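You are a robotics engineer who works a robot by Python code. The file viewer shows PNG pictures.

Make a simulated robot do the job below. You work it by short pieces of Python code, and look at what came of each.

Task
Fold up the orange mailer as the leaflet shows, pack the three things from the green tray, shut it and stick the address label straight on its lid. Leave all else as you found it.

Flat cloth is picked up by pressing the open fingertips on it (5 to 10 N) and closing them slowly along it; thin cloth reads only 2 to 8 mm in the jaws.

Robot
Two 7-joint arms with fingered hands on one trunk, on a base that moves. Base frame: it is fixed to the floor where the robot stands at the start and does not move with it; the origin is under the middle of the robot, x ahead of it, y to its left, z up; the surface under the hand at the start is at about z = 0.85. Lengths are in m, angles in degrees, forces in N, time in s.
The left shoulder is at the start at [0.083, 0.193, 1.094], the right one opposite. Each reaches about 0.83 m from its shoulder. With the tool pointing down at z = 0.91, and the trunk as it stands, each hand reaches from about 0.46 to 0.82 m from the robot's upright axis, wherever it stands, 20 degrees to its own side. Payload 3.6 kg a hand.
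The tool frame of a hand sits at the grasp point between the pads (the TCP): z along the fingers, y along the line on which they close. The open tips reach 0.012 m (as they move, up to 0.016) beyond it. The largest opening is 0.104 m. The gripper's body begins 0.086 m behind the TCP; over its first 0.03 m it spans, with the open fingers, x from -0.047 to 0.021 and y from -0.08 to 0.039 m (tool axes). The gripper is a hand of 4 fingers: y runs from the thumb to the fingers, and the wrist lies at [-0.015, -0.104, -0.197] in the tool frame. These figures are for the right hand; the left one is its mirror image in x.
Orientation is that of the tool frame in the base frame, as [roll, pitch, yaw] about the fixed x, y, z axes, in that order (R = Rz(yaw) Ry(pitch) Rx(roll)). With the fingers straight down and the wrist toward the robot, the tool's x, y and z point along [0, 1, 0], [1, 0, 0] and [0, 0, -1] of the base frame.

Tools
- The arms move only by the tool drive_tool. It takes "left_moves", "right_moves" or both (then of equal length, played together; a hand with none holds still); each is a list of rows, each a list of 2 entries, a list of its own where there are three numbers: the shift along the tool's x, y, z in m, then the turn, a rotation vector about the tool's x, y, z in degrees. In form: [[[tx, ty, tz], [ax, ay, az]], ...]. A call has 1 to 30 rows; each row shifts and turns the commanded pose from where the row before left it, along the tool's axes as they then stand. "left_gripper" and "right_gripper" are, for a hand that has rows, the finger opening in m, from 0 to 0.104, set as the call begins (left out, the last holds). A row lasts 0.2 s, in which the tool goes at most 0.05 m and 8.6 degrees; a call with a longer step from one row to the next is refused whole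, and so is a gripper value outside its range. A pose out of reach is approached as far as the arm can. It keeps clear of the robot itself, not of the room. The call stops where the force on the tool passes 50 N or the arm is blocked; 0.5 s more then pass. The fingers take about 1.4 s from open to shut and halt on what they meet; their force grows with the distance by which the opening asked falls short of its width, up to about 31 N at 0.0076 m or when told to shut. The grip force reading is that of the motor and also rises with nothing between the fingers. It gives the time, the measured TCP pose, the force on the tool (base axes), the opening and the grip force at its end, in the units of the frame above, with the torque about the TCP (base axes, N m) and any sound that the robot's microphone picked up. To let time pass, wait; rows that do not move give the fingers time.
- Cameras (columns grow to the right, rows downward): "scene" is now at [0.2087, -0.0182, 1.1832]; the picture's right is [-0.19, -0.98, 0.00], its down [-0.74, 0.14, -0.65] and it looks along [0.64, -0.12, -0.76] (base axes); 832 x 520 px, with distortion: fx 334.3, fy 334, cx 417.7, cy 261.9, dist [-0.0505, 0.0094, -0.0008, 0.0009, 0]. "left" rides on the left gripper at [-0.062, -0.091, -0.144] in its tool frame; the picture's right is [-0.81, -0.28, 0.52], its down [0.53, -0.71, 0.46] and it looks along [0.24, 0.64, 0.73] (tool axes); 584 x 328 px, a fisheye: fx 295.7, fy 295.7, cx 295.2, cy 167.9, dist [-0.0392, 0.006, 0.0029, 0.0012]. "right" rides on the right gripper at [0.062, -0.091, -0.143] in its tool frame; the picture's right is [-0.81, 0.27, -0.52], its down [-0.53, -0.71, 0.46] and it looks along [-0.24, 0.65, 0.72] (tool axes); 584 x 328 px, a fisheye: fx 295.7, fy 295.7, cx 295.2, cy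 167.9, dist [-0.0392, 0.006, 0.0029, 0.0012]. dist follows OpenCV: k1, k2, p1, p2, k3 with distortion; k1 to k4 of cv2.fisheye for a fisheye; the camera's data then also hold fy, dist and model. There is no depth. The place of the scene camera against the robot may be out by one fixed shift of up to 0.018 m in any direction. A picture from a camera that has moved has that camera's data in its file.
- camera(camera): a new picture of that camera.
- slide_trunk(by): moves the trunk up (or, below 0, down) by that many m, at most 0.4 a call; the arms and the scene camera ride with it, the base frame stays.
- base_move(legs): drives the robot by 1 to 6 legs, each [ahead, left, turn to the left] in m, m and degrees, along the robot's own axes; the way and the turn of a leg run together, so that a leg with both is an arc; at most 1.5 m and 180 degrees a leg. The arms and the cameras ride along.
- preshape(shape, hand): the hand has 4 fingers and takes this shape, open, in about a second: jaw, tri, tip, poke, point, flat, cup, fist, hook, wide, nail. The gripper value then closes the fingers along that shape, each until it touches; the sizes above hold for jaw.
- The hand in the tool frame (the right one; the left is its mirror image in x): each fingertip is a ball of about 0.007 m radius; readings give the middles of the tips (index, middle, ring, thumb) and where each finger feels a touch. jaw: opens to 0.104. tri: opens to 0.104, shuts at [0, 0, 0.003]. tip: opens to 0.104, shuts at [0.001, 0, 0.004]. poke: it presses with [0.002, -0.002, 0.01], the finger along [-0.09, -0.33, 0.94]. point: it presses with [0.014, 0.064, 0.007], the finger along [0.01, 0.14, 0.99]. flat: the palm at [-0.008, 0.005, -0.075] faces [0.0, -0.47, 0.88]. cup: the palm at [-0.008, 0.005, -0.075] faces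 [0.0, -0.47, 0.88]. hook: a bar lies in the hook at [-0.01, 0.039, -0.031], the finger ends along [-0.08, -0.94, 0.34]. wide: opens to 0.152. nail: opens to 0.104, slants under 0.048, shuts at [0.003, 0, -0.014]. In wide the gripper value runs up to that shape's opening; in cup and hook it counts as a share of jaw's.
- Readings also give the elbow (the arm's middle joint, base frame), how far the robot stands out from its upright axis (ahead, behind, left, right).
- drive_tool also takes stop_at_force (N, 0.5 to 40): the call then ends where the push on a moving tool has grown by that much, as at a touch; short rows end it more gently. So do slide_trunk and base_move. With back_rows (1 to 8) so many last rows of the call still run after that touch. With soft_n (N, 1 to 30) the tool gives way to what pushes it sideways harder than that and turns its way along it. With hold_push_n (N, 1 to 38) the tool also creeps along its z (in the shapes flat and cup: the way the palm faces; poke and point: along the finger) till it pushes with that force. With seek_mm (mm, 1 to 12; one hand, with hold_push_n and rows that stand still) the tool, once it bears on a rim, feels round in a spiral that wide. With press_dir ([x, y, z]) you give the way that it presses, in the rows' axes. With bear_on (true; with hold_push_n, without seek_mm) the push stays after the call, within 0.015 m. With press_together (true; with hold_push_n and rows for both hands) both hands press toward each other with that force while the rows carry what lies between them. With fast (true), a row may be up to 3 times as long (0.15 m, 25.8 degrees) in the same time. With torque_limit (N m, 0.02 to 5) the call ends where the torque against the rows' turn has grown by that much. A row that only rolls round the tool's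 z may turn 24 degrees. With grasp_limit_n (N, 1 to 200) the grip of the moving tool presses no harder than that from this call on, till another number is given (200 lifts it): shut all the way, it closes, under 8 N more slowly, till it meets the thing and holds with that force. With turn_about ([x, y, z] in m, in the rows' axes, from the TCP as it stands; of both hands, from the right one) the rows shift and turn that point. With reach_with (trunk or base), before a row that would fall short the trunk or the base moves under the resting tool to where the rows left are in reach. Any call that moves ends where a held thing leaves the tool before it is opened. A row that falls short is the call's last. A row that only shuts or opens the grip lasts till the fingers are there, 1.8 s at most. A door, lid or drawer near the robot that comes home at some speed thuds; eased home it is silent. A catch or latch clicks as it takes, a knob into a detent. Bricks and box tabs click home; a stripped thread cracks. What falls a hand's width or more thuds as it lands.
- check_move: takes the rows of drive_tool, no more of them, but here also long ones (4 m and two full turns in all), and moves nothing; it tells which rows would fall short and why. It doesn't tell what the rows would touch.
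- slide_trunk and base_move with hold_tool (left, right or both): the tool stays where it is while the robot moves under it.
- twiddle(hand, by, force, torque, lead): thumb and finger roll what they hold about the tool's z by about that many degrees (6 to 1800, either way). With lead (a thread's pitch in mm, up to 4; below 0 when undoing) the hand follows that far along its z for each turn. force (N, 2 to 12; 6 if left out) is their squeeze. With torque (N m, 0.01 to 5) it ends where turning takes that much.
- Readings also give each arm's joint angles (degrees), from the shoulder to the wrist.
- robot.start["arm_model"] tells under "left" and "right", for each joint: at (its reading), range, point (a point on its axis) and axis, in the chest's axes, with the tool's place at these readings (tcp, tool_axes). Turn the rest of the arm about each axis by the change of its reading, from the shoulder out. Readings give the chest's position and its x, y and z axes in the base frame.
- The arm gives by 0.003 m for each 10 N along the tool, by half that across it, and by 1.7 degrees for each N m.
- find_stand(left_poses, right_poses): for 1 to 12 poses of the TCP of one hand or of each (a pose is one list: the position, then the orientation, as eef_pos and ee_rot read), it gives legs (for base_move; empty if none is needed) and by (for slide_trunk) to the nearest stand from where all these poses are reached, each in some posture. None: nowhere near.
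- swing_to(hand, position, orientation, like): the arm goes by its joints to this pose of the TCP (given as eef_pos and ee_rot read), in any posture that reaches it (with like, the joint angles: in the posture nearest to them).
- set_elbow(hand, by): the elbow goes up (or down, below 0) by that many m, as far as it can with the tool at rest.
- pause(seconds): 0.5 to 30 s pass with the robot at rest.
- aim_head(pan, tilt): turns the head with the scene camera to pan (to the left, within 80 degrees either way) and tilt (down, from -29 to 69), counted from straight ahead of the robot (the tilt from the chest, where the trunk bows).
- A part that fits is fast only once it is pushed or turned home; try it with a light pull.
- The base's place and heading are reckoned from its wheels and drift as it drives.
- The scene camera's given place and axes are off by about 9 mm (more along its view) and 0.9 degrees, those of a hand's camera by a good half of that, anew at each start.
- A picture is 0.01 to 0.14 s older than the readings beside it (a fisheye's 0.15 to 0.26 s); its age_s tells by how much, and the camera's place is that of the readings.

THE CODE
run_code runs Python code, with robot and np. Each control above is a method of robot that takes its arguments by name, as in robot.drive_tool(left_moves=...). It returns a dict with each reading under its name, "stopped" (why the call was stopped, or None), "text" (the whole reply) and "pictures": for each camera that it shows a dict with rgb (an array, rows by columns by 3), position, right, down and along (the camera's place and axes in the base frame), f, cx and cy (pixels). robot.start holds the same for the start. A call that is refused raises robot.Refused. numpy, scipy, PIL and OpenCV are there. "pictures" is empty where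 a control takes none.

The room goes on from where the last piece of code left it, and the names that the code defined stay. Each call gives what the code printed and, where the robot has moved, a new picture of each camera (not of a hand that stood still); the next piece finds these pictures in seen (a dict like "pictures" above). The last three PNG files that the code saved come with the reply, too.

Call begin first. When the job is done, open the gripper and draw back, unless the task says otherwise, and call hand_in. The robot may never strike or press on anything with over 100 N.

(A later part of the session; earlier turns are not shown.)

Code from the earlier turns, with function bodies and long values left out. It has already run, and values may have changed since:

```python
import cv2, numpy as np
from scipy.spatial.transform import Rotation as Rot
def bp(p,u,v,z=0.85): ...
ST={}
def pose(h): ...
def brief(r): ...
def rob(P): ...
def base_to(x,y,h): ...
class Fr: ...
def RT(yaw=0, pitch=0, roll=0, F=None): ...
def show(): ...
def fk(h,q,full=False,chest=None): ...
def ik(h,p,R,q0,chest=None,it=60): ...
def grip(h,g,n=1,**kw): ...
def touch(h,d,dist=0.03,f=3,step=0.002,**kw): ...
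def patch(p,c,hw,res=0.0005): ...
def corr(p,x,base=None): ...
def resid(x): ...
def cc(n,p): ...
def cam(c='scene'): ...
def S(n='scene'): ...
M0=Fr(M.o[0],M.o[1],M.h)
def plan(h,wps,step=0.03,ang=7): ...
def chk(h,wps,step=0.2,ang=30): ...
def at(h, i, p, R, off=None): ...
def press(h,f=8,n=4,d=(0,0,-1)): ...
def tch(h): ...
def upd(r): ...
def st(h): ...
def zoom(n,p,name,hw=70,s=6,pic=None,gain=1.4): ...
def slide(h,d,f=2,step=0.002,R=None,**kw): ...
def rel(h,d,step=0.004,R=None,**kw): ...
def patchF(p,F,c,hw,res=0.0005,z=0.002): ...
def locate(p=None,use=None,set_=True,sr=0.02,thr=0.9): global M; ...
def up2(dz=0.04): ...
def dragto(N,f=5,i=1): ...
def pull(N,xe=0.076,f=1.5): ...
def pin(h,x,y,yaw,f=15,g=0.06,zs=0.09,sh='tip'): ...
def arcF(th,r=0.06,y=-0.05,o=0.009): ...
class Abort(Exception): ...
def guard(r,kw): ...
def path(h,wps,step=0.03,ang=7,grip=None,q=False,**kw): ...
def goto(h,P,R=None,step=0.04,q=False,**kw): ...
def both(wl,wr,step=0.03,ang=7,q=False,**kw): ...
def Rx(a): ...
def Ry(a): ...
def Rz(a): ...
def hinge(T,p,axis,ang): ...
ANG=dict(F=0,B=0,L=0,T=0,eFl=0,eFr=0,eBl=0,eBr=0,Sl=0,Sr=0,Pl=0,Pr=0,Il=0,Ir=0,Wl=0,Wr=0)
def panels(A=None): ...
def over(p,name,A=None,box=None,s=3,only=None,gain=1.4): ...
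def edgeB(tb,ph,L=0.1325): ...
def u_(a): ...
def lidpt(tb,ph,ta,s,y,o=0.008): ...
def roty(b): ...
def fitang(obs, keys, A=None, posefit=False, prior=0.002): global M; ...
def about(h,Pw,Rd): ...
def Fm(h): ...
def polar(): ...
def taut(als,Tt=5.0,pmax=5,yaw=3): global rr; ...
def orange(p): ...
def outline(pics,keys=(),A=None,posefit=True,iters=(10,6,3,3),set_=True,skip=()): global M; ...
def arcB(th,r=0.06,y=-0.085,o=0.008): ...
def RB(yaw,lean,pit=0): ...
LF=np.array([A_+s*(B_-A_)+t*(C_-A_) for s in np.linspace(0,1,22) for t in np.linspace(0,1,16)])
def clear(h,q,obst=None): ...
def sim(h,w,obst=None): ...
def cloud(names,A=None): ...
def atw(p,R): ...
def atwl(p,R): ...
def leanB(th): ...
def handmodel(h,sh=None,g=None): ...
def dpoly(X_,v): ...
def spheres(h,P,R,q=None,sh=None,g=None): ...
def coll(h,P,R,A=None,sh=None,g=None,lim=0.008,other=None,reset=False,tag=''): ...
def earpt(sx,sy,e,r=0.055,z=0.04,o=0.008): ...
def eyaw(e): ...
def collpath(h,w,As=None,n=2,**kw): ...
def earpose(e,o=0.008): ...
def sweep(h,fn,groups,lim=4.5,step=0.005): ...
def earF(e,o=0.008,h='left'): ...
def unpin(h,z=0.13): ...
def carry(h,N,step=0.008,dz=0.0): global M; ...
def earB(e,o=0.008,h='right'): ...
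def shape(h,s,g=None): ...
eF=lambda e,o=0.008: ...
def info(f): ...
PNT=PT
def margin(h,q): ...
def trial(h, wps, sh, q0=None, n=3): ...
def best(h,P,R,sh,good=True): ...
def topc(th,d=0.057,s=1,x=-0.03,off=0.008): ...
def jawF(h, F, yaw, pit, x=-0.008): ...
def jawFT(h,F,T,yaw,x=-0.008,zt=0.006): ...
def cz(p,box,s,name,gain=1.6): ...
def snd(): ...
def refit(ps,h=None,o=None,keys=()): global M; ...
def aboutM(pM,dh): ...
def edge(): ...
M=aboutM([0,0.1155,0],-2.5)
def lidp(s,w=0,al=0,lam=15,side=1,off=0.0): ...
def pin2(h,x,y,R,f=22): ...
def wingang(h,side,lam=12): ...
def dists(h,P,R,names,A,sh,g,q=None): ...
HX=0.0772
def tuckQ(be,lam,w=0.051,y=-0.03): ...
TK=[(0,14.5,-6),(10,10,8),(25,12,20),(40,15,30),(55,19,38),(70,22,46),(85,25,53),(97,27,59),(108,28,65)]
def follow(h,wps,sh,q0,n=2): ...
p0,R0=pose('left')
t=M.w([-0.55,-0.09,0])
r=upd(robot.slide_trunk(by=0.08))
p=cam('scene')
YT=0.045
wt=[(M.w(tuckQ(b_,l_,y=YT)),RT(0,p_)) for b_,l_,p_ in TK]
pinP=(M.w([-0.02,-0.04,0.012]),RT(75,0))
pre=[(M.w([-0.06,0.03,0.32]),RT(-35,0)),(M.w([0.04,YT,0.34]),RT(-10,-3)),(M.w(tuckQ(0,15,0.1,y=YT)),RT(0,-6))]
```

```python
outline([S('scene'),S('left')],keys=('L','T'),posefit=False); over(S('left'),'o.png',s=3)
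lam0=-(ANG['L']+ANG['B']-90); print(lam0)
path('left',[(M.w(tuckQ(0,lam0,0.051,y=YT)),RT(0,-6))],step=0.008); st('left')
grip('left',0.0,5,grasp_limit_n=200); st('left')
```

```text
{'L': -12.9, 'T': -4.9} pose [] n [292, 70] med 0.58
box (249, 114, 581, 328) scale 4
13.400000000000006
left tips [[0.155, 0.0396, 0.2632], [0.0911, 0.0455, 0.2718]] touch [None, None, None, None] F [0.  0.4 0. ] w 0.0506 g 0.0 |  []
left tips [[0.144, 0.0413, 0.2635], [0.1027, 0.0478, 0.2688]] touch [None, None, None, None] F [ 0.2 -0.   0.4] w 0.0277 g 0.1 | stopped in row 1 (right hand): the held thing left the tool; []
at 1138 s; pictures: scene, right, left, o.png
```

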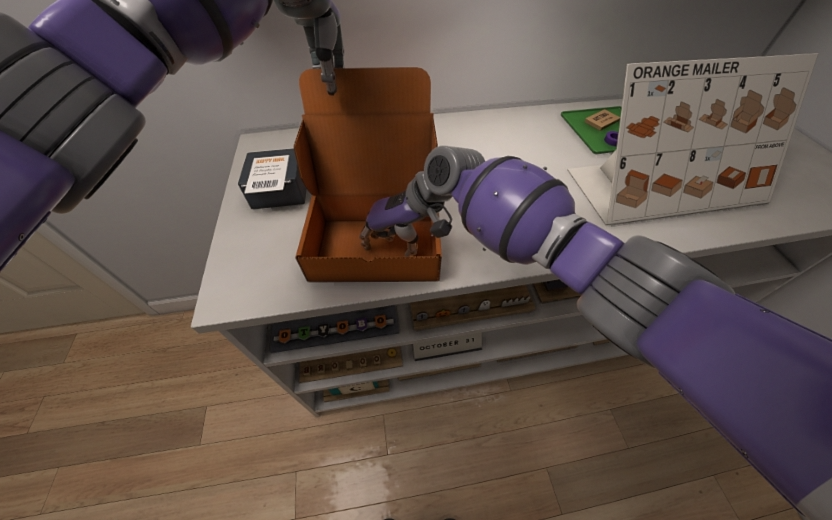

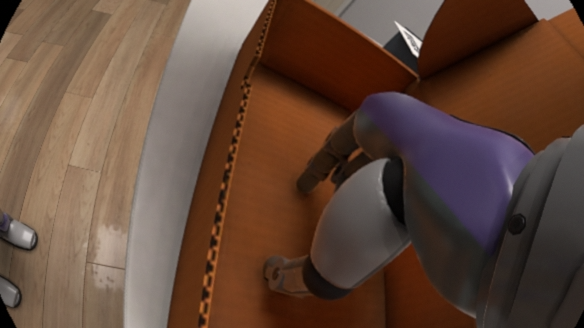

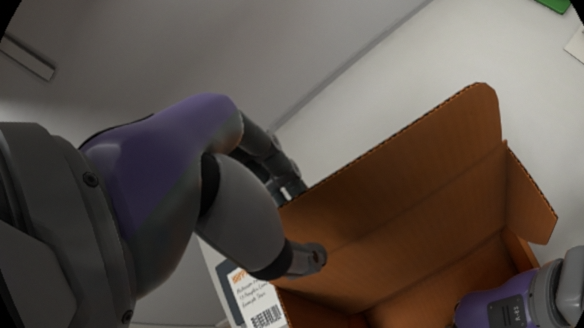

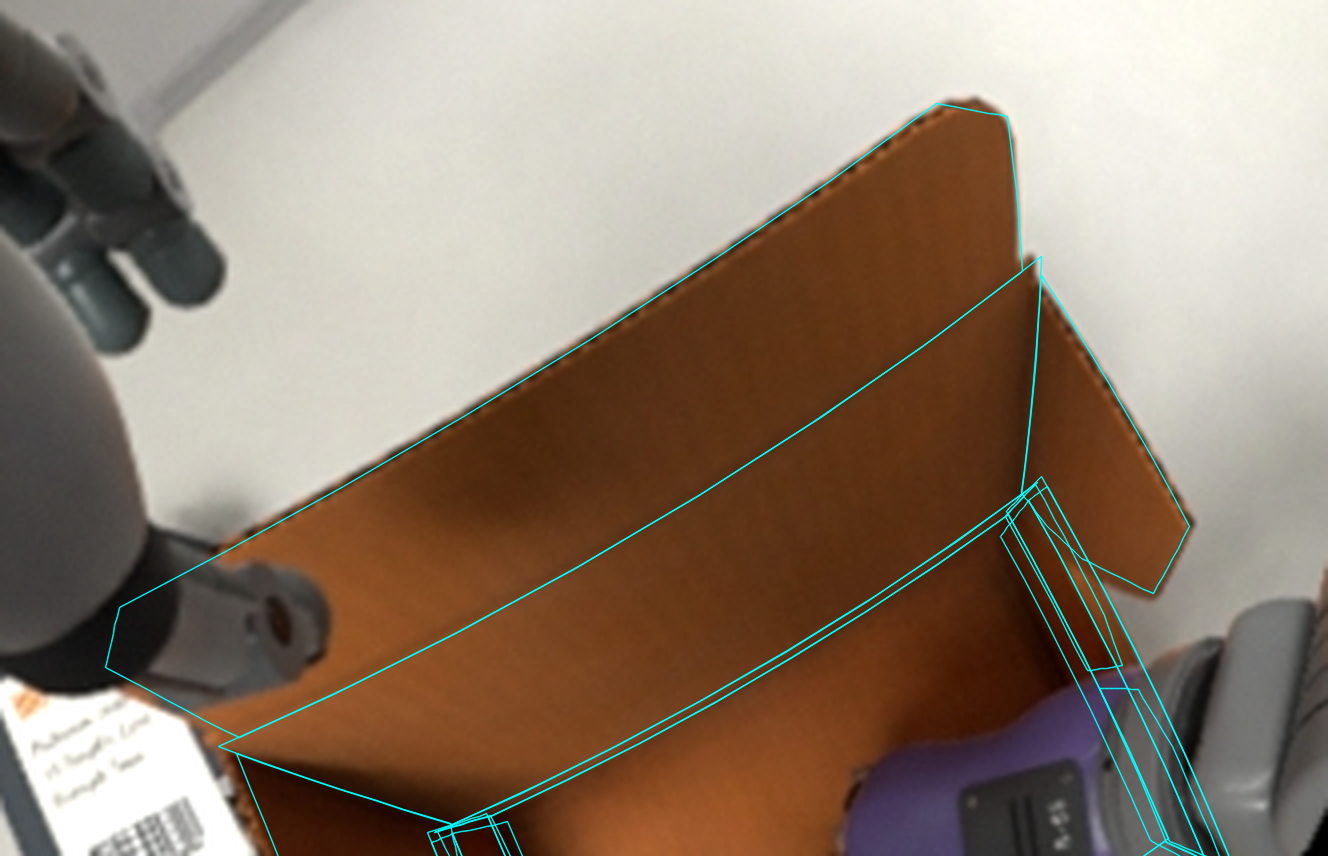

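```python
st('right'); press('right',18); st('right')
p=cam('scene'); outline([p]); 
grip('left',0.0,5); st('left')
if ST['stopped']: press('right',18); grip('left',0.0,5); st('left')
```

```text
right tips [[-0.0052, 0.0142, 0.0113], [-0.0254, -0.064, 0.0113]] touch [None, None, None, [-0.0311, -0.0651, 0.0028]] F [-0.   0.7 16.1] w 0.0673 g 0.0 | stopped in row 1 (right hand): the held thing left the tool; []
right tips [[-0.0088, -0.0049, 0.0108], [-0.0261, -0.071, 0.0108]] touch [[-0.0115, -0.0001, 0.0022], None, None, [-0.0318, -0.0731, 0.0037]] F [ 0.6  0.4 20. ] w 0.0529 g 0.2 |  []
{} pose [-2.1 -5.4  0. ] n [311] med 0.64
left tips [[0.1314, 0.0461, 0.2654], [0.119, 0.0511, 0.2675]] touch [[0.1276, 0.0459, 0.266], [0.1264, 0.0632, 0.2661], [0.1276, 0.0798, 0.2682], [0.123, 0.0514, 0.266]] F [-0.7 -0.9  0.2] w 0.0 g 31.4 |  []
at 1143 s; pictures: scene, right, left
```

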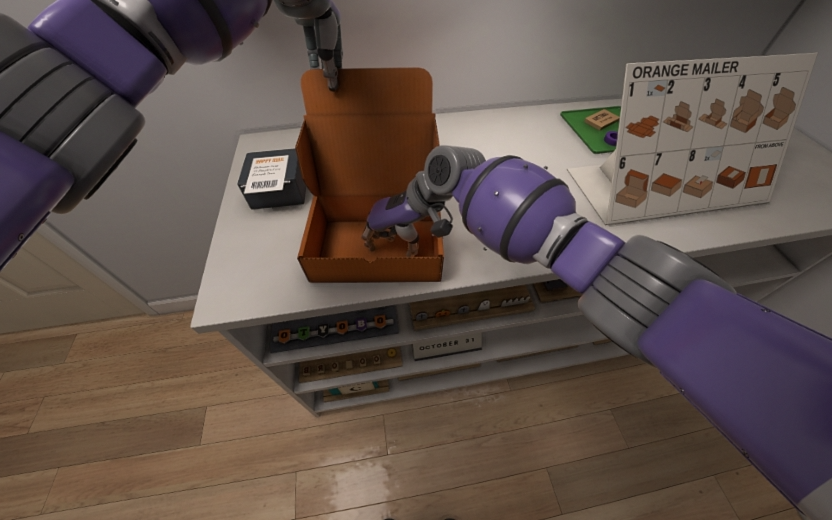

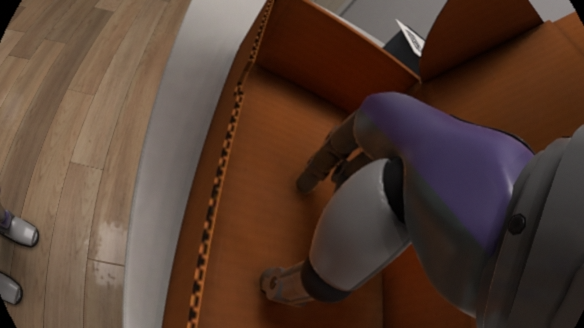

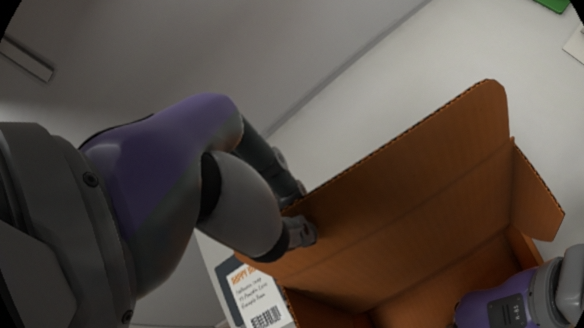

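```python
pc,Rc=pose('left'); c_=M.l(pc+Rc.apply([0,0,0.004])); YT=c_[1]; wq=np.hypot(c_[0]-HX,c_[2]-0.0765)-0.149; print(c_,wq)
def tuckP(b_,l_,p_):
    R=RT(0,p_); return (M.w(tuckQ(b_,l_,wq,YT))-R.apply([0,0,0.004]),R)
for k in TK[1:5]:
    path('left',[tuckP(*k)],step=0.003,ang=2.5); st('left')
    if np.linalg.norm(Fm('left'))>18: break
st('right')
```

```text
[0.1271 0.0514 0.2647] 0.04571633227426289
left tips [[0.1063, 0.0467, 0.2727], [0.0937, 0.0516, 0.2718]] touch [[0.1018, 0.0464, 0.2725], [0.102, 0.0647, 0.2719], [0.1028, 0.0805, 0.2752], [0.0986, 0.0524, 0.2709]] F [ 0.2 -0.5  2.7] w 0.0 g 30.6 |  []
left tips [[0.1012, 0.0465, 0.2725], [0.0909, 0.0539, 0.2703]] touch [[0.0984, 0.0467, 0.2725], [0.0979, 0.0651, 0.2718], [0.098, 0.0818, 0.2757], [0.0951, 0.0542, 0.269]] F [0.4 1.3 6.4] w 0.0 g 30.8 |  []
left tips [[0.1016, 0.0462, 0.2715], [0.0902, 0.0533, 0.2669]] touch [[0.0976, 0.0464, 0.2702], [0.0974, 0.0633, 0.2692], [0.096, 0.0794, 0.2734], [0.0952, 0.052, 0.2681]] F [ 0.9  3.4 15.6] w 0.0 g 30.8 |  []
left tips [[0.1009, 0.0468, 0.2562], [0.0922, 0.0526, 0.2515]] touch [[0.0995, 0.0473, 0.2539], [0.1001, 0.0613, 0.2526], [0.0975, 0.0795, 0.2561], [0.0953, 0.0529, 0.254]] F [ 0.9  3.6 10.3] w 0.0 g 31.1 |  []
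right tips [[-0.0057, 0.0082, 0.011], [-0.0252, -0.0686, 0.0113]] touch [[-0.0079, 0.0135, 0.0035], None, None, [-0.0307, -0.0709, 0.0031]] F [-0.1  2.  14.3] w 0.0612 g 0.0 |  []
at 1149 s; pictures: scene, left
```

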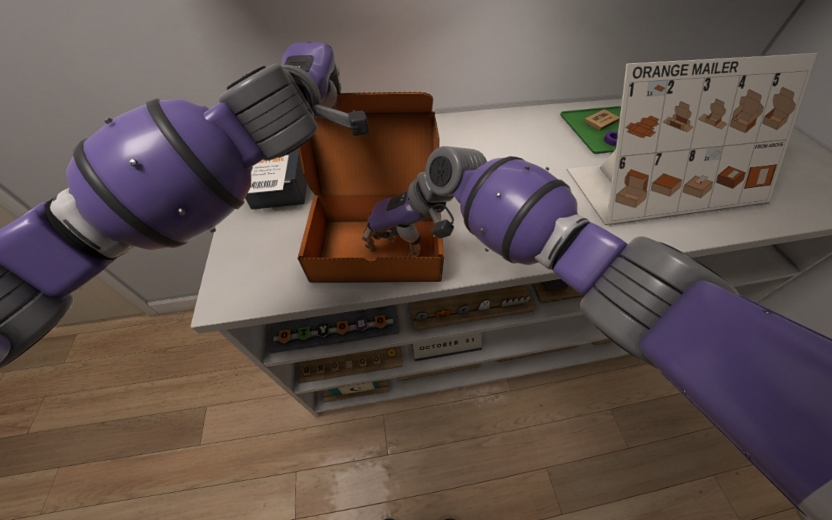

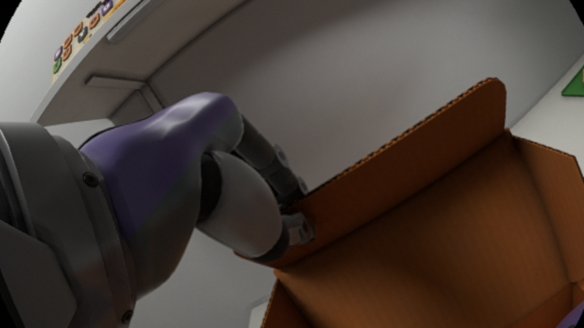

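```python
A=dict(ANG,L=-20,T=57); outline([S('scene'),S('left')],keys=('L','T'),A=A,posefit=False); over(S('left'),'o.png',s=3)
for k in TK[5:8]:
    path('left',[tuckP(*k)],step=0.003,ang=2.5); st('left')
    if np.linalg.norm(Fm('left'))>18: break
p1=cam('scene');p2=cam('left');p3=cam('right')
A=dict(ANG,L=-27,T=97); outline([p1,p2],keys=('L','T'),A=A,posefit=False); over(p2,'o2.png',s=3); over(p1,'o3.png',s=4)
```

```text
{'L': -15.9, 'T': 53.9} pose [] n [246, 41] med 0.73
box (204, 52, 584, 328) scale 3
left tips [[0.1015, 0.0455, 0.2484], [0.0924, 0.0513, 0.2403]] touch [[0.1002, 0.046, 0.2448], [0.1, 0.0596, 0.2442], [0.0975, 0.0799, 0.247], [0.0954, 0.0517, 0.2443]] F [0.4 4.1 9.5] w 0.0 g 30.7 |  []
left tips [[0.1043, 0.0456, 0.2391], [0.0966, 0.053, 0.2299]] touch [[0.1027, 0.0457, 0.2357], [0.1044, 0.0595, 0.2342], [0.0997, 0.0802, 0.2384], [0.0992, 0.0527, 0.2349]] F [0.5 6.2 7.9] w 0.0 g 30.6 |  []
left tips [[0.1031, 0.0465, 0.2314], [0.0964, 0.0538, 0.2214]] touch [[0.1028, 0.0472, 0.2277], [0.1037, 0.0621, 0.226], [0.0996, 0.0793, 0.2286], [0.097, 0.0534, 0.2254]] F [0.6 4.5 6.9] w 0.0 g 31.1 |  []
{'L': -26.3, 'T': 94.9} pose [] n [239, 50] med 0.6
box (0, 0, 584, 328) scale 2
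box (273, 84, 466, 307) scale 4
at 1153 s; pictures: scene, left, o.png, o2.png, o3.png
```

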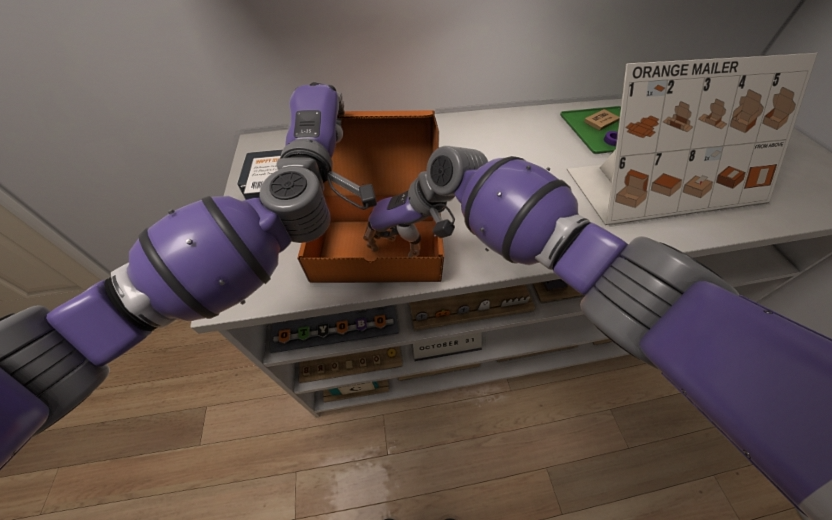

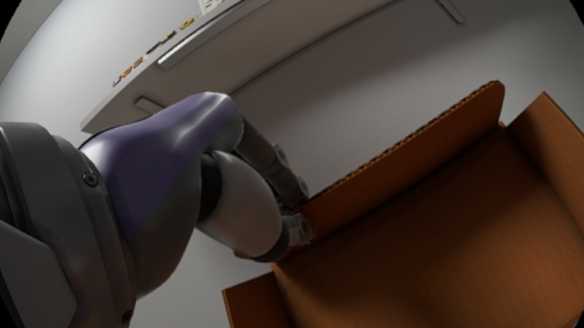

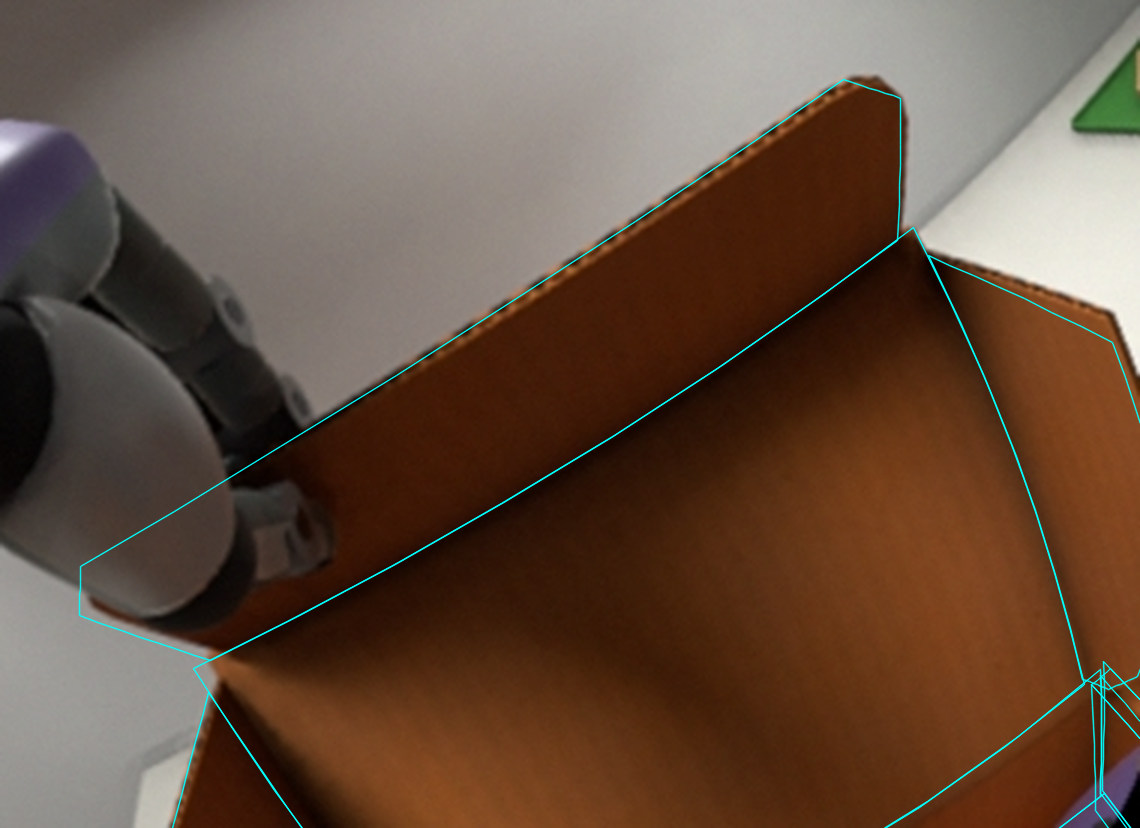

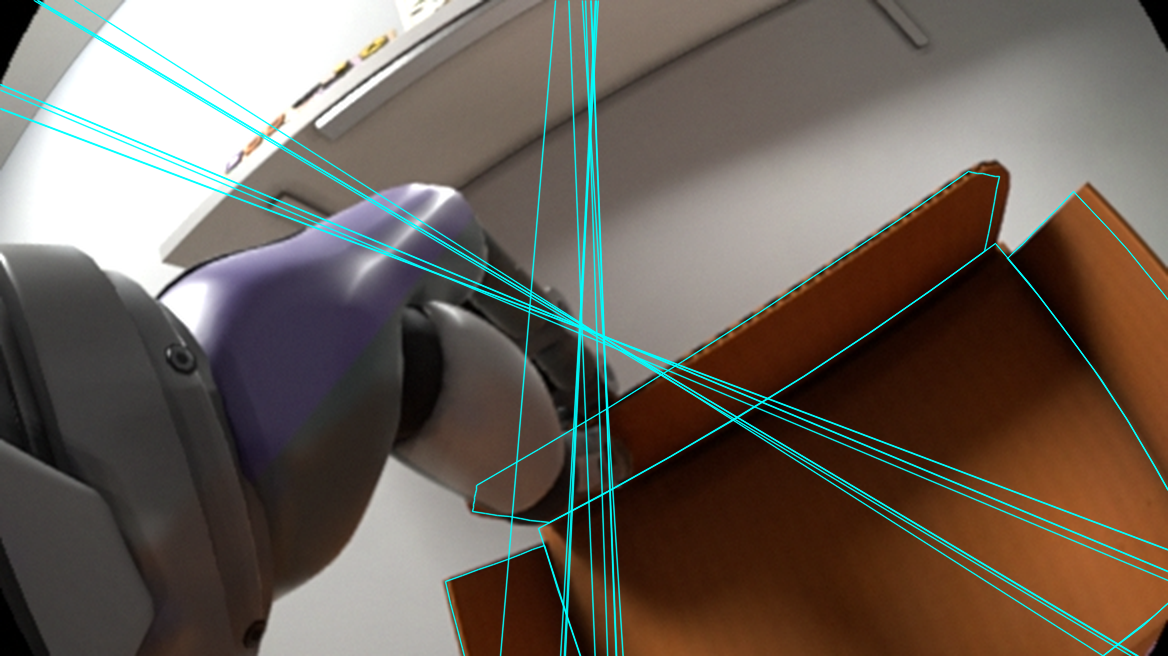

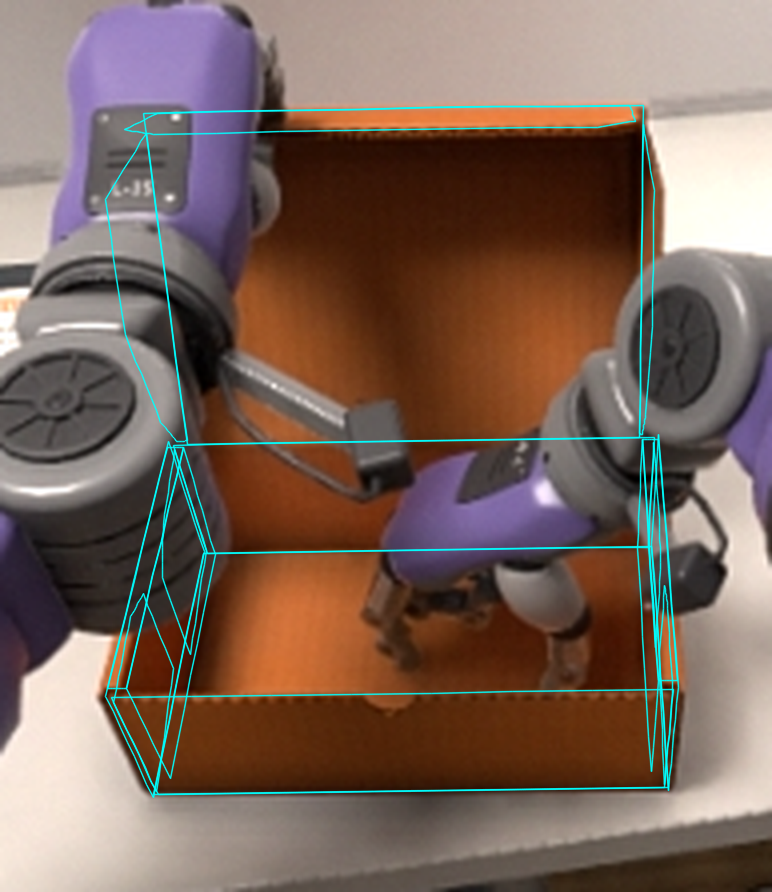

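```python
path('left',[tuckP(105,28,66)],step=0.003,ang=2.5); st('left')
path('left',[tuckP(90,24,62),tuckP(76,20,55),tuckP(67,18,50)],step=0.004,ang=3); st('left')
grip('left',0.035,3); st('left')
p0,R0=pose('left')
path('left',[(p0-R0.apply([0,0,0.05]),R0),(p0-R0.apply([0,0,0.09])+M.v([0,0.05,0]),R0)],step=0.015)
p1=cam('scene');p2=cam('left')
ANG.update(L=-17,T=67); refit([p1],keys=('L','T','Wr')); over(p1,'o3.png',s=4); st('right')
```

```text
left tips [[0.1056, 0.0456, 0.2223], [0.1001, 0.053, 0.2116]] touch [[0.1047, 0.0456, 0.2186], [0.1074, 0.0626, 0.2183], [0.1018, 0.0796, 0.2194], [0.1007, 0.0531, 0.2166]] F [0.9 5.2 6.7] w 0.0 g 31.4 |  []
left tips [[0.0901, 0.0431, 0.2523], [0.0814, 0.0506, 0.2449]] touch [[0.0884, 0.0437, 0.2495], [0.0891, 0.0604, 0.2479], [0.0868, 0.0784, 0.2504], [0.0857, 0.0514, 0.2483]] F [0.2 3.  1.4] w 0.0 g 31.1 |  []
left tips [[0.1037, 0.0404, 0.2655], [0.0709, 0.0466, 0.2273]] touch [None, None, None, None] F [0.2 0.7 0.6] w 0.0351 g 0.0 |  []
{} pose [-0.6 -1.2 -0. ] n [283] med 0.89
{'L': -14.0, 'T': 67.7, 'Wr': 87.6} pose [ 0.7  0.3 -0.3] n [300] med 0.64
{'L': -14.0, 'T': 67.9, 'Wr': 87.6} pose [-0.  0.  0.] n [298] med 0.63
[ 0.5188 -0.2048  0.85  ] 5.12
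box (271, 81, 467, 307) scale 4
right tips [[-0.0057, 0.006, 0.0104], [-0.0255, -0.0645, 0.0102]] touch [[-0.0079, 0.0111, 0.0015], None, None, [-0.0306, -0.0685, 0.0028]] F [-1.3  0.6 17.9] w 0.0612 g 0.0 |  []
at 1161 s; pictures: scene, left, o3.png
```

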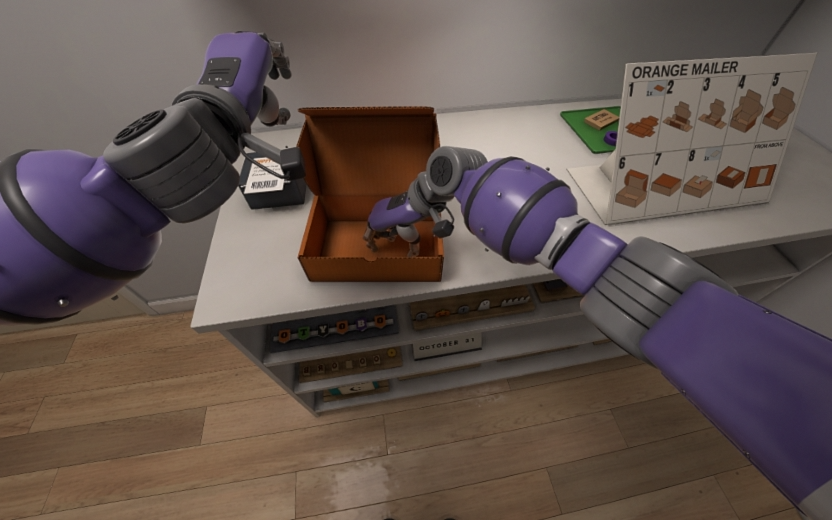

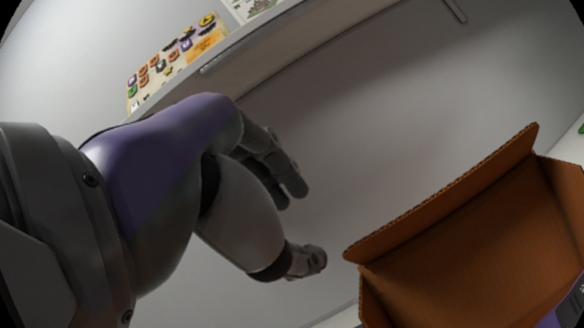

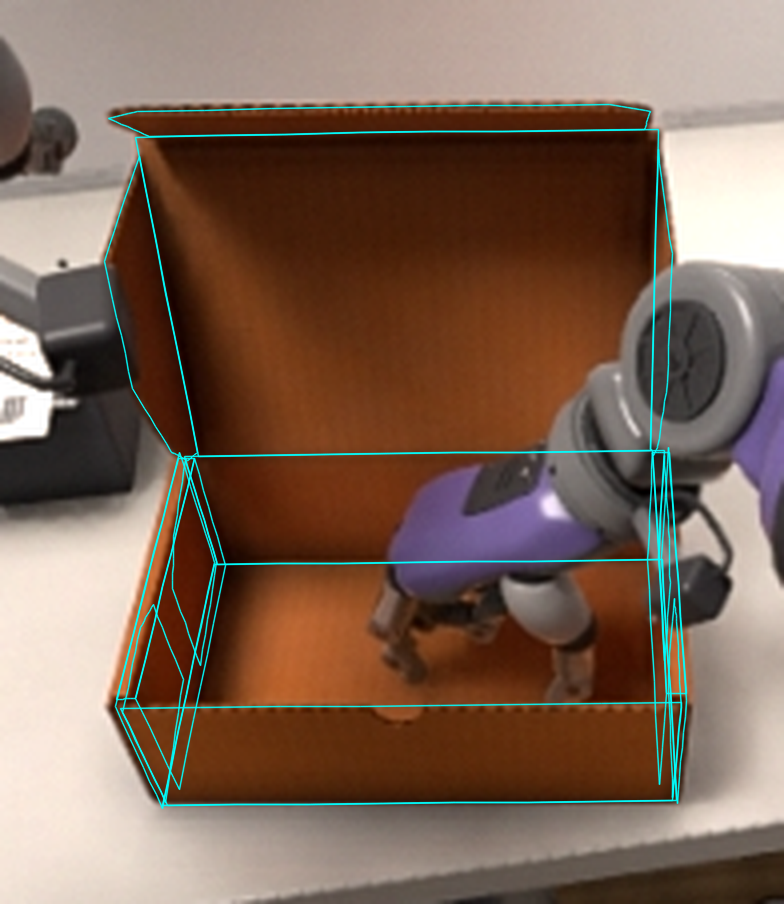

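```python
unpin('right',0.13)
path('right',[(M.w([-0.1,-0.16,0.22]),RT(70,10))])
path('left',[(M.w([-0.08,0.14,0.3]),RT(-25,30)),(M.w([-0.14,0.16,0.3]),RT(-45,10))])
p=cam('scene')
print([M0.l(bp(p,u,v,0.855)) for u,v in [(560,111),(592,151),(600,120),(610,138)]])
print('LF',np.round([M0.l(x) for x in LF],3).min(0),np.round([M0.l(x) for x in LF],3).max(0))
rx=ST['robot x, y, heading']; print('robot in M0',M0.l(np.array([rx[0],rx[1],0.85])),rx[2]-M0.h)
show(); print(ST['stands out'],ST['chest position'])
```

```text
[array([ 0.3574, -0.4942,  0.005 ]), array([ 0.1586, -0.4843,  0.005 ]), array([ 0.2905, -0.5868,  0.005 ]), array([ 0.2031, -0.565 ,  0.005 ])]
LF [-0.114 -0.823  0.002] [ 0.048 -0.398  0.265]
robot in M0 [-0.5985  0.1383  0.    ] -11.9
left jaw M [-0.1397  0.1593  0.302 ] z [ 0.12 -0.13 -0.98] y [ 0.69 -0.7   0.17] q [74.4, 84.4, -51.1, 124.1, 98.8, -52.9, -7.1] elb [-0.46  0.42  0.43]
right tip M [-0.0985 -0.1603  0.2195] z [ 0.06  0.16 -0.99] y [0.33 0.93 0.17] q [61.5, 44.3, -41.5, 109.2, -95.8, 69.5, 157.1] elb [-0.34 -0.47  0.29]
[0.498, 0.26, 0.569, 0.475] [-0.0131, -0.3271, 1.2912]
at 1169 s; pictures: scene, right, left
```

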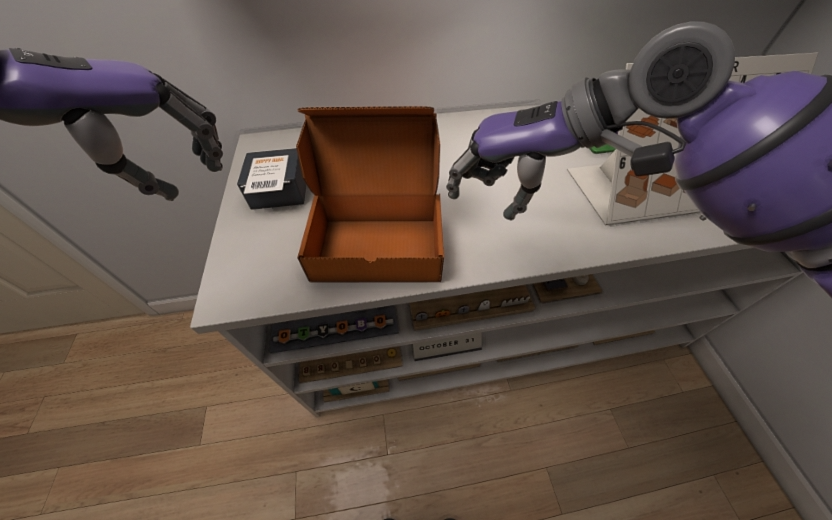

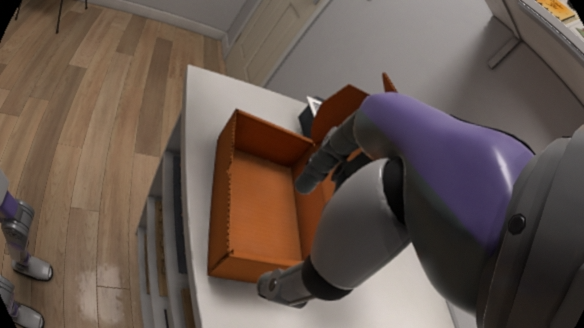

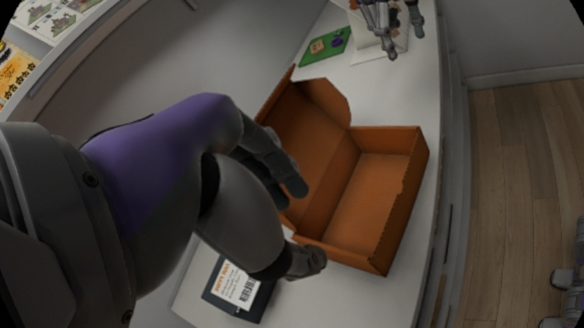

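```python
q=np.array(ST['left_joint angles']); cp=np.array(ST['chest position']); CA=np.array(ST['chest axes'])
print(CA, fk('left',q)[0], fk('left',q,False,(cp,CA))[0], fk('left',q,False,(cp,CA.T))[0])
pp,Rt,pts,axs=fk('left',q,True); print([np.round(rob(x),3) for x in pts])
print(np.linalg.norm(pts[3]-pts[1]),np.linalg.norm(pts[5]-pts[3]))
print(np.round(rob(cp),3))
```

```text
[[ 0.9691  0.0798 -0.2336]
 [-0.082   0.9966  0.    ]
 [ 0.2328  0.0191  0.9723]] [ 0.3659 -0.0582  1.1513] [ 0.4241 -0.1255  1.3524] [ 0.3659 -0.0582  1.1513]
[array([0.027, 0.123, 1.287]), array([0.027, 0.191, 1.287]), array([0.035, 0.284, 1.282]), array([0.082, 0.5  , 1.277]), array([0.17 , 0.465, 1.294]), array([0.321, 0.344, 1.327]), array([0.349, 0.316, 1.29 ])]
0.3133729502626421 0.2893871599497982
[ 0.008 -0.001  1.291]
at 1169 s; pictures: none, as the robot has not moved
```

```python
def chestfor(x,y,hd,dz=0,F=None):
    F=F or M0
    rx=ST['robot x, y, heading']; cp=np.array(ST['chest position']); C=np.array(ST['chest axes']).T
    t=F.w([x,y,0]); Rz_=Rot.from_euler('z',F.h+hd-rx[2],degrees=True)
    return (Rz_.apply(cp-[rx[0],rx[1],0])+[t[0],t[1],dz],Rz_.as_matrix()@C)
def armclear(h,q,ch,obst):
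    pp,Rt,pts,axs=fk(h,q,True,ch); el,wr_=pts[3],pts[5]; sh_=pts[1]
    S_=[(el+(wr_-el)*t,r) for t,r in ((0,0.055),(0.2,0.055),(0.35,0.07),(0.5,0.075),(0.65,0.075),(0.8,0.065),(1,0.055))]+[(sh_+(el-sh_)*t,0.06) for t in (0.5,0.75)]
    sg=1 if h=='right' else -1
    for o_,r in (((-0.013*sg,-0.05,-0.13),0.045),((-0.013*sg,0,-0.09),0.035),((0.062*sg,-0.091,-0.143),0.025)): S_.append((pp+Rt@np.array(o_),r))
    return min(np.linalg.norm(obst-c,axis=1).min()-r for c,r in S_), el
items={'carton':(0.29,-0.587),'purple':(0.203,-0.565),'clear':(0.2,-0.65)}
q0=np.array([80,50,-60,90,100,-60,-30.])
for x,y,hd in [(-0.44,-0.25,-25),(-0.44,-0.35,-25),(-0.44,-0.45,-20),(-0.44,-0.3,-45),(-0.44,-0.4,-45),(-0.44,-0.5,-40)]:
  for dz in (0,-0.12):
    ch=chestfor(x,y,hd,dz); s=f'{x} {y} {hd} {dz}: '
    for n,(ix,iy) in items.items():
        s+=' | '+n
        for yaw,pit in ((-50,0),(-80,0),(-80,15)):
            q,e=ik('left',M0.w([ix,iy,0.02]),RT(yaw,pit,F=M0),q0,ch,150)
            c,el=armclear('left',q,ch,LF)
            s+=f' {c:.3f}/{margin("left",q)[0]:.0f}' if e<0.002 else f' X{e:.2f}'
    print(s)
```

```text
-0.44 -0.25 -25 0:  | carton X0.12 X0.14 X0.13 | purple X0.05 X0.07 X0.06 | clear X0.09 X0.11 X0.10
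-0.44 -0.25 -25 -0.12:  | carton X0.09 X0.12 X0.10 | purple X0.02 X0.05 X0.03 | clear X0.07 X0.09 X0.07
-0.44 -0.35 -25 0:  | carton X0.07 X0.10 X0.10 | purple -0.060/14 X0.04 X0.02 | clear X0.04 X0.06 X0.05
-0.44 -0.35 -25 -0.12:  | carton X0.05 X0.08 X0.06 | purple -0.028/40 X0.00 0.017/35 | clear X0.01 X0.04 X0.02
-0.44 -0.45 -20 0:  | carton X0.05 X0.08 X0.08 | purple -0.055/42 X0.01 X0.01 | clear X0.01 X0.04 X0.03
-0.44 -0.45 -20 -0.12:  | carton X0.02 X0.06 X0.05 | purple -0.034/50 -0.028/36 0.007/46 | clear -0.057/34 X0.01 -0.062/28
-0.44 -0.3 -45 0:  | carton X0.04 X0.07 X0.06 | purple -0.026/49 -0.027/21 0.018/36 | clear X0.02 X0.03 X0.02
-0.44 -0.3 -45 -0.12:  | carton X0.01 X0.04 X0.02 | purple -0.005/62 0.014/49 0.051/60 | clear -0.056/41 X0.01 -0.010/38
-0.44 -0.4 -45 0:  | carton -0.038/9 X0.03 X0.03 | purple -0.024/69 -0.010/52 0.020/49 | clear -0.061/55 -0.054/32 -0.041/42
-0.44 -0.4 -45 -0.12:  | carton -0.006/47 X0.01 0.010/23 | purple -0.007/59 0.015/60 0.045/59 | clear -0.038/62 -0.025/54 0.004/63
-0.44 -0.5 -40 0:  | carton -0.038/35 X0.02 X0.02 | purple -0.038/67 -0.025/58 -0.001/41 | clear -0.056/67 -0.056/49 -0.053/51
-0.44 -0.5 -40 -0.12:  | carton -0.017/55 -0.031/17 -0.009/30 | purple -0.020/54 -0.002/59 0.025/48 | clear -0.048/61 -0.032/59 -0.014/60
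at 1169 s; pictures: none, as the robot has not moved
```

```python
def RF():
    rx=ST['robot x, y, heading']; return Fr(rx[0],rx[1],rx[2])
def m0pose():
    rx=ST['robot x, y, heading']; a=M0.l(np.array([rx[0],rx[1],0.85])); return np.round([a[0],a[1],rx[2]-M0.h],3)
def goM0(x,y,hd):
    t=M0.w([x,y,0]); base_to(t[0],t[1],M0.h+hd); print('at',m0pose())
r=upd(robot.base_move(legs=[[-0.15,0,0]]))
F_=RF()
w=[(F_.w([0.36,-0.33,0.15]),RT(50,20,F=F_))]
chk('right',w); path('right',w)
w=[(F_.w([0.30,0.42,0.36]),RT(-10,15,F=F_))]
chk('left',w); path('left',w)
show(); print(ST['stands out'])
goM0(-0.75,-0.22,-11.9)
goM0(-0.75,-0.22,-45)
```

```text
every row is in reach
right fingertips at the last pose, as now bent (base frame): [[0.24, -0.614, 1.009], [0.216, -0.665, 1.043], [0.225, -0.679, 1.051], [0.2, -0.672, 0.984]]
every row is in reach
left fingertips at the last pose, as now bent (base frame): [[0.116, 0.09, 1.213], [0.117, 0.107, 1.213], [0.117, 0.124, 1.217], [0.068, 0.1, 1.201]]
left jaw M [-0.3989  0.3392  0.3599] z [ 0.26 -0.04 -0.96] y [ 0.95 -0.16  0.26] q [82.5, 129.6, -62.5, 131.0, 113.9, -37.7, -8.5] elb [-0.84  0.38  0.51]
right tip M [-0.3362 -0.4086  0.1487] z [ 0.22  0.26 -0.94] y [0.6  0.72 0.34] q [21.2, 100.0, -44.5, 109.3, -3.7, 28.5, 70.6] elb [-0.66 -0.58  0.48]
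[0.407, 0.26, 0.534, 0.577]
t1180
 l p[0.197, -0.2681, 1.2098] r[164.5, 0.0, 85.1] F[-0.4, 0.3, 0.0] w0.0351 g0.0
 r p[0.3236, -1.0094, 0.9987] r[160.0, 0.4, 145.1] F[0.1, -1.0, 0.4] w0.0642 g0.1
[-0.0682, -0.7039, 4.6]
at [ -0.751  -0.21  -11.9  ]
t1183
 l p[0.3971, -0.4944, 1.2089] r[164.7, -0.2, 51.7] F[0.0, -0.9, 0.4] w0.0351 g0.0
 r p[0.0951, -1.1827, 0.9983] r[160.0, 0.3, 111.7] F[0.4, 0.3, -0.2] w0.0642 g0.1
[-0.0643, -0.7148, -28.4]
at [ -0.75   -0.222 -44.9  ]
at 1183 s; pictures: scene, right, left
```

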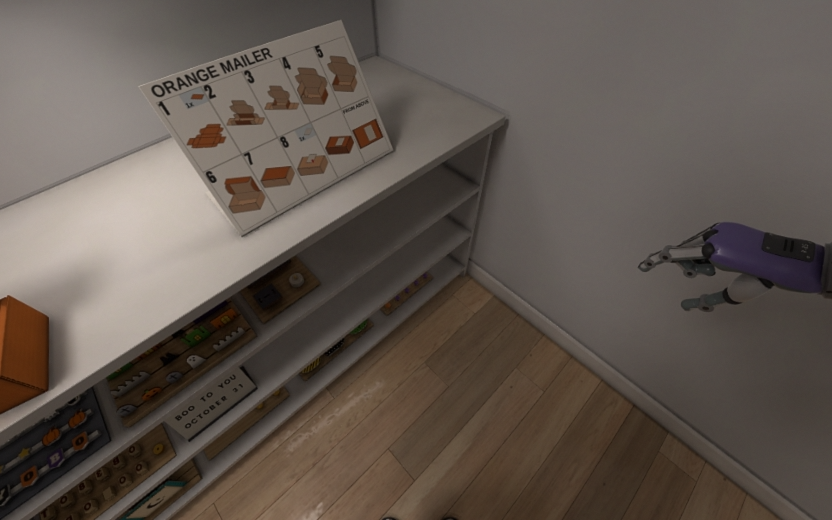

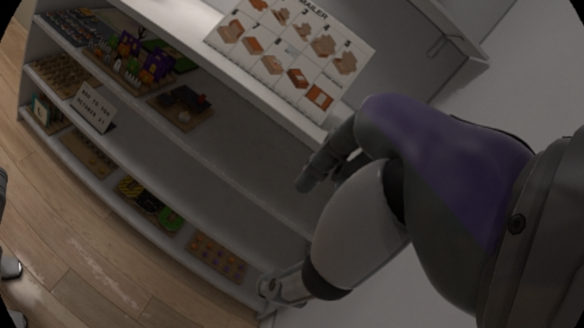

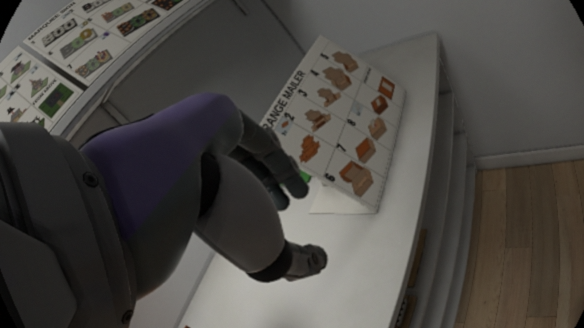

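```python
p=S('scene')
print('wall/floor',[M0.l(bp(p,u,v,0.0)) for u,v in [(472,281),(740,480)]])
print('table',[M0.l(bp(p,u,v,0.85)) for u,v in [(508,116),(378,57),(10,428),(250,268)]])
print('leaflet bottom',[M0.l(bp(p,u,v,0.85)) for u,v in [(242,236),(395,151)]])
for h in ('left','right'): print(h,M0.l(pose(h)[0]),M0.l(np.array(ST[h+'_elbow'])))
print(ST['stands out'])
cz(p,(130,10,410,245),5,'a.png',1.5)
```

```text
wall/floor [array([-0.2137, -1.1394, -0.85  ]), array([-1.439 , -1.1502, -0.85  ])]
table [array([-0.2024, -1.1469,  0.    ]), array([ 0.3765, -1.1511,  0.    ]), array([-0.1742,  0.0576,  0.    ]), array([-0.1679, -0.3478,  0.    ])]
leaflet bottom [array([-0.0804, -0.3765,  0.    ]), array([-0.0949, -0.7988,  0.    ])]
left [-0.2452 -0.1415  0.3589] [-0.5301  0.1938  0.5132]
right [-0.7303 -0.7157  0.1483] [-1.08   -0.6072  0.4766]
[0.407, 0.26, 0.534, 0.577]
at 1183 s; pictures: a.png
```

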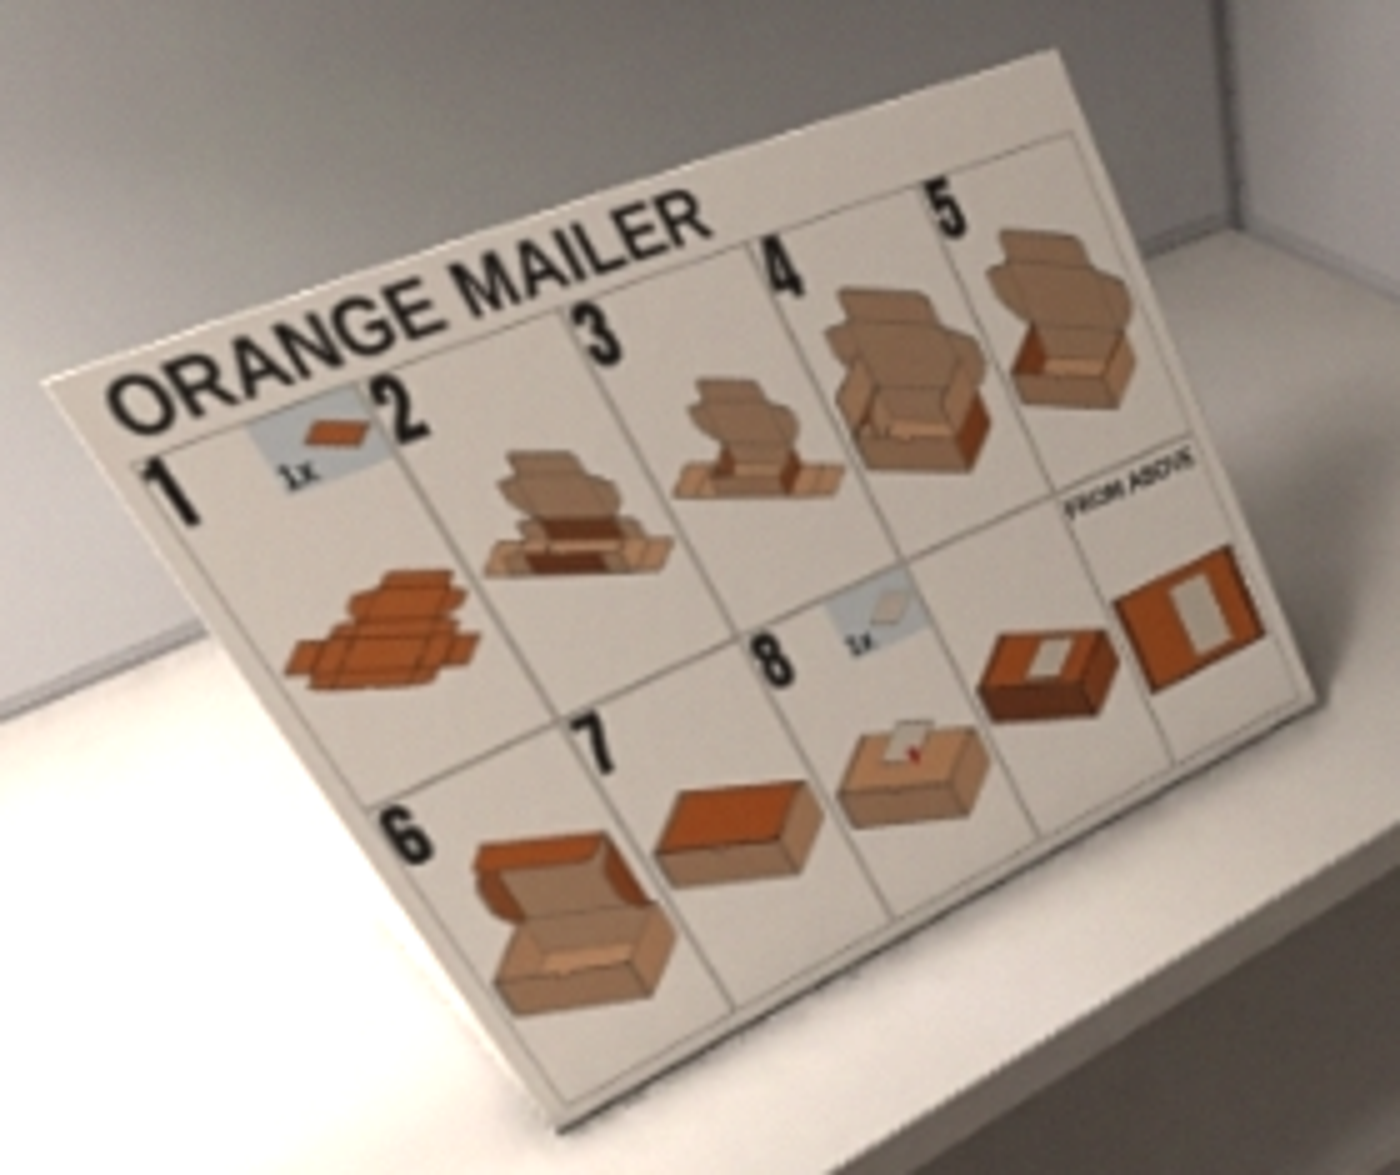

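```python
goM0(-0.49,-0.21,-45)
r=upd(robot.aim_head(pan=25,tilt=35)); 
w=[(M0.w([0.08,-0.22,0.33]),RT(-65,15,F=M0)),(M0.w([0.13,-0.33,0.22]),RT(-75,20,F=M0))]
sim('left',w); chk('left',w)
```

```text
t1186
 l p[0.6458, -0.406, 1.2089] r[164.7, -0.1, 52.0] F[-0.3, -0.7, 0.7] w0.0351 g0.1
 r p[0.3464, -1.0947, 0.9992] r[160.1, 0.4, 112.1] F[-0.7, 0.0, 0.2] w0.0642 g0.0
[0.1849, -0.6277, -28.2]
at [ -0.487  -0.209 -44.7  ]
(np.float64(0.217), np.float64(0.0), [74.0, 105.0, -56.0, 117.0, 106.0, -40.0, -9.0])
(np.float64(0.09), np.float64(0.0), [68.0, 79.0, -61.0, 96.0, 107.0, -31.0, -29.0])
every row is in reach
left fingertips at the last pose, as now bent (base frame): [[0.818, -0.592, 1.075], [0.833, -0.583, 1.075], [0.846, -0.573, 1.079], [0.798, -0.549, 1.059]]
at 1187 s; pictures: scene, right, left
```

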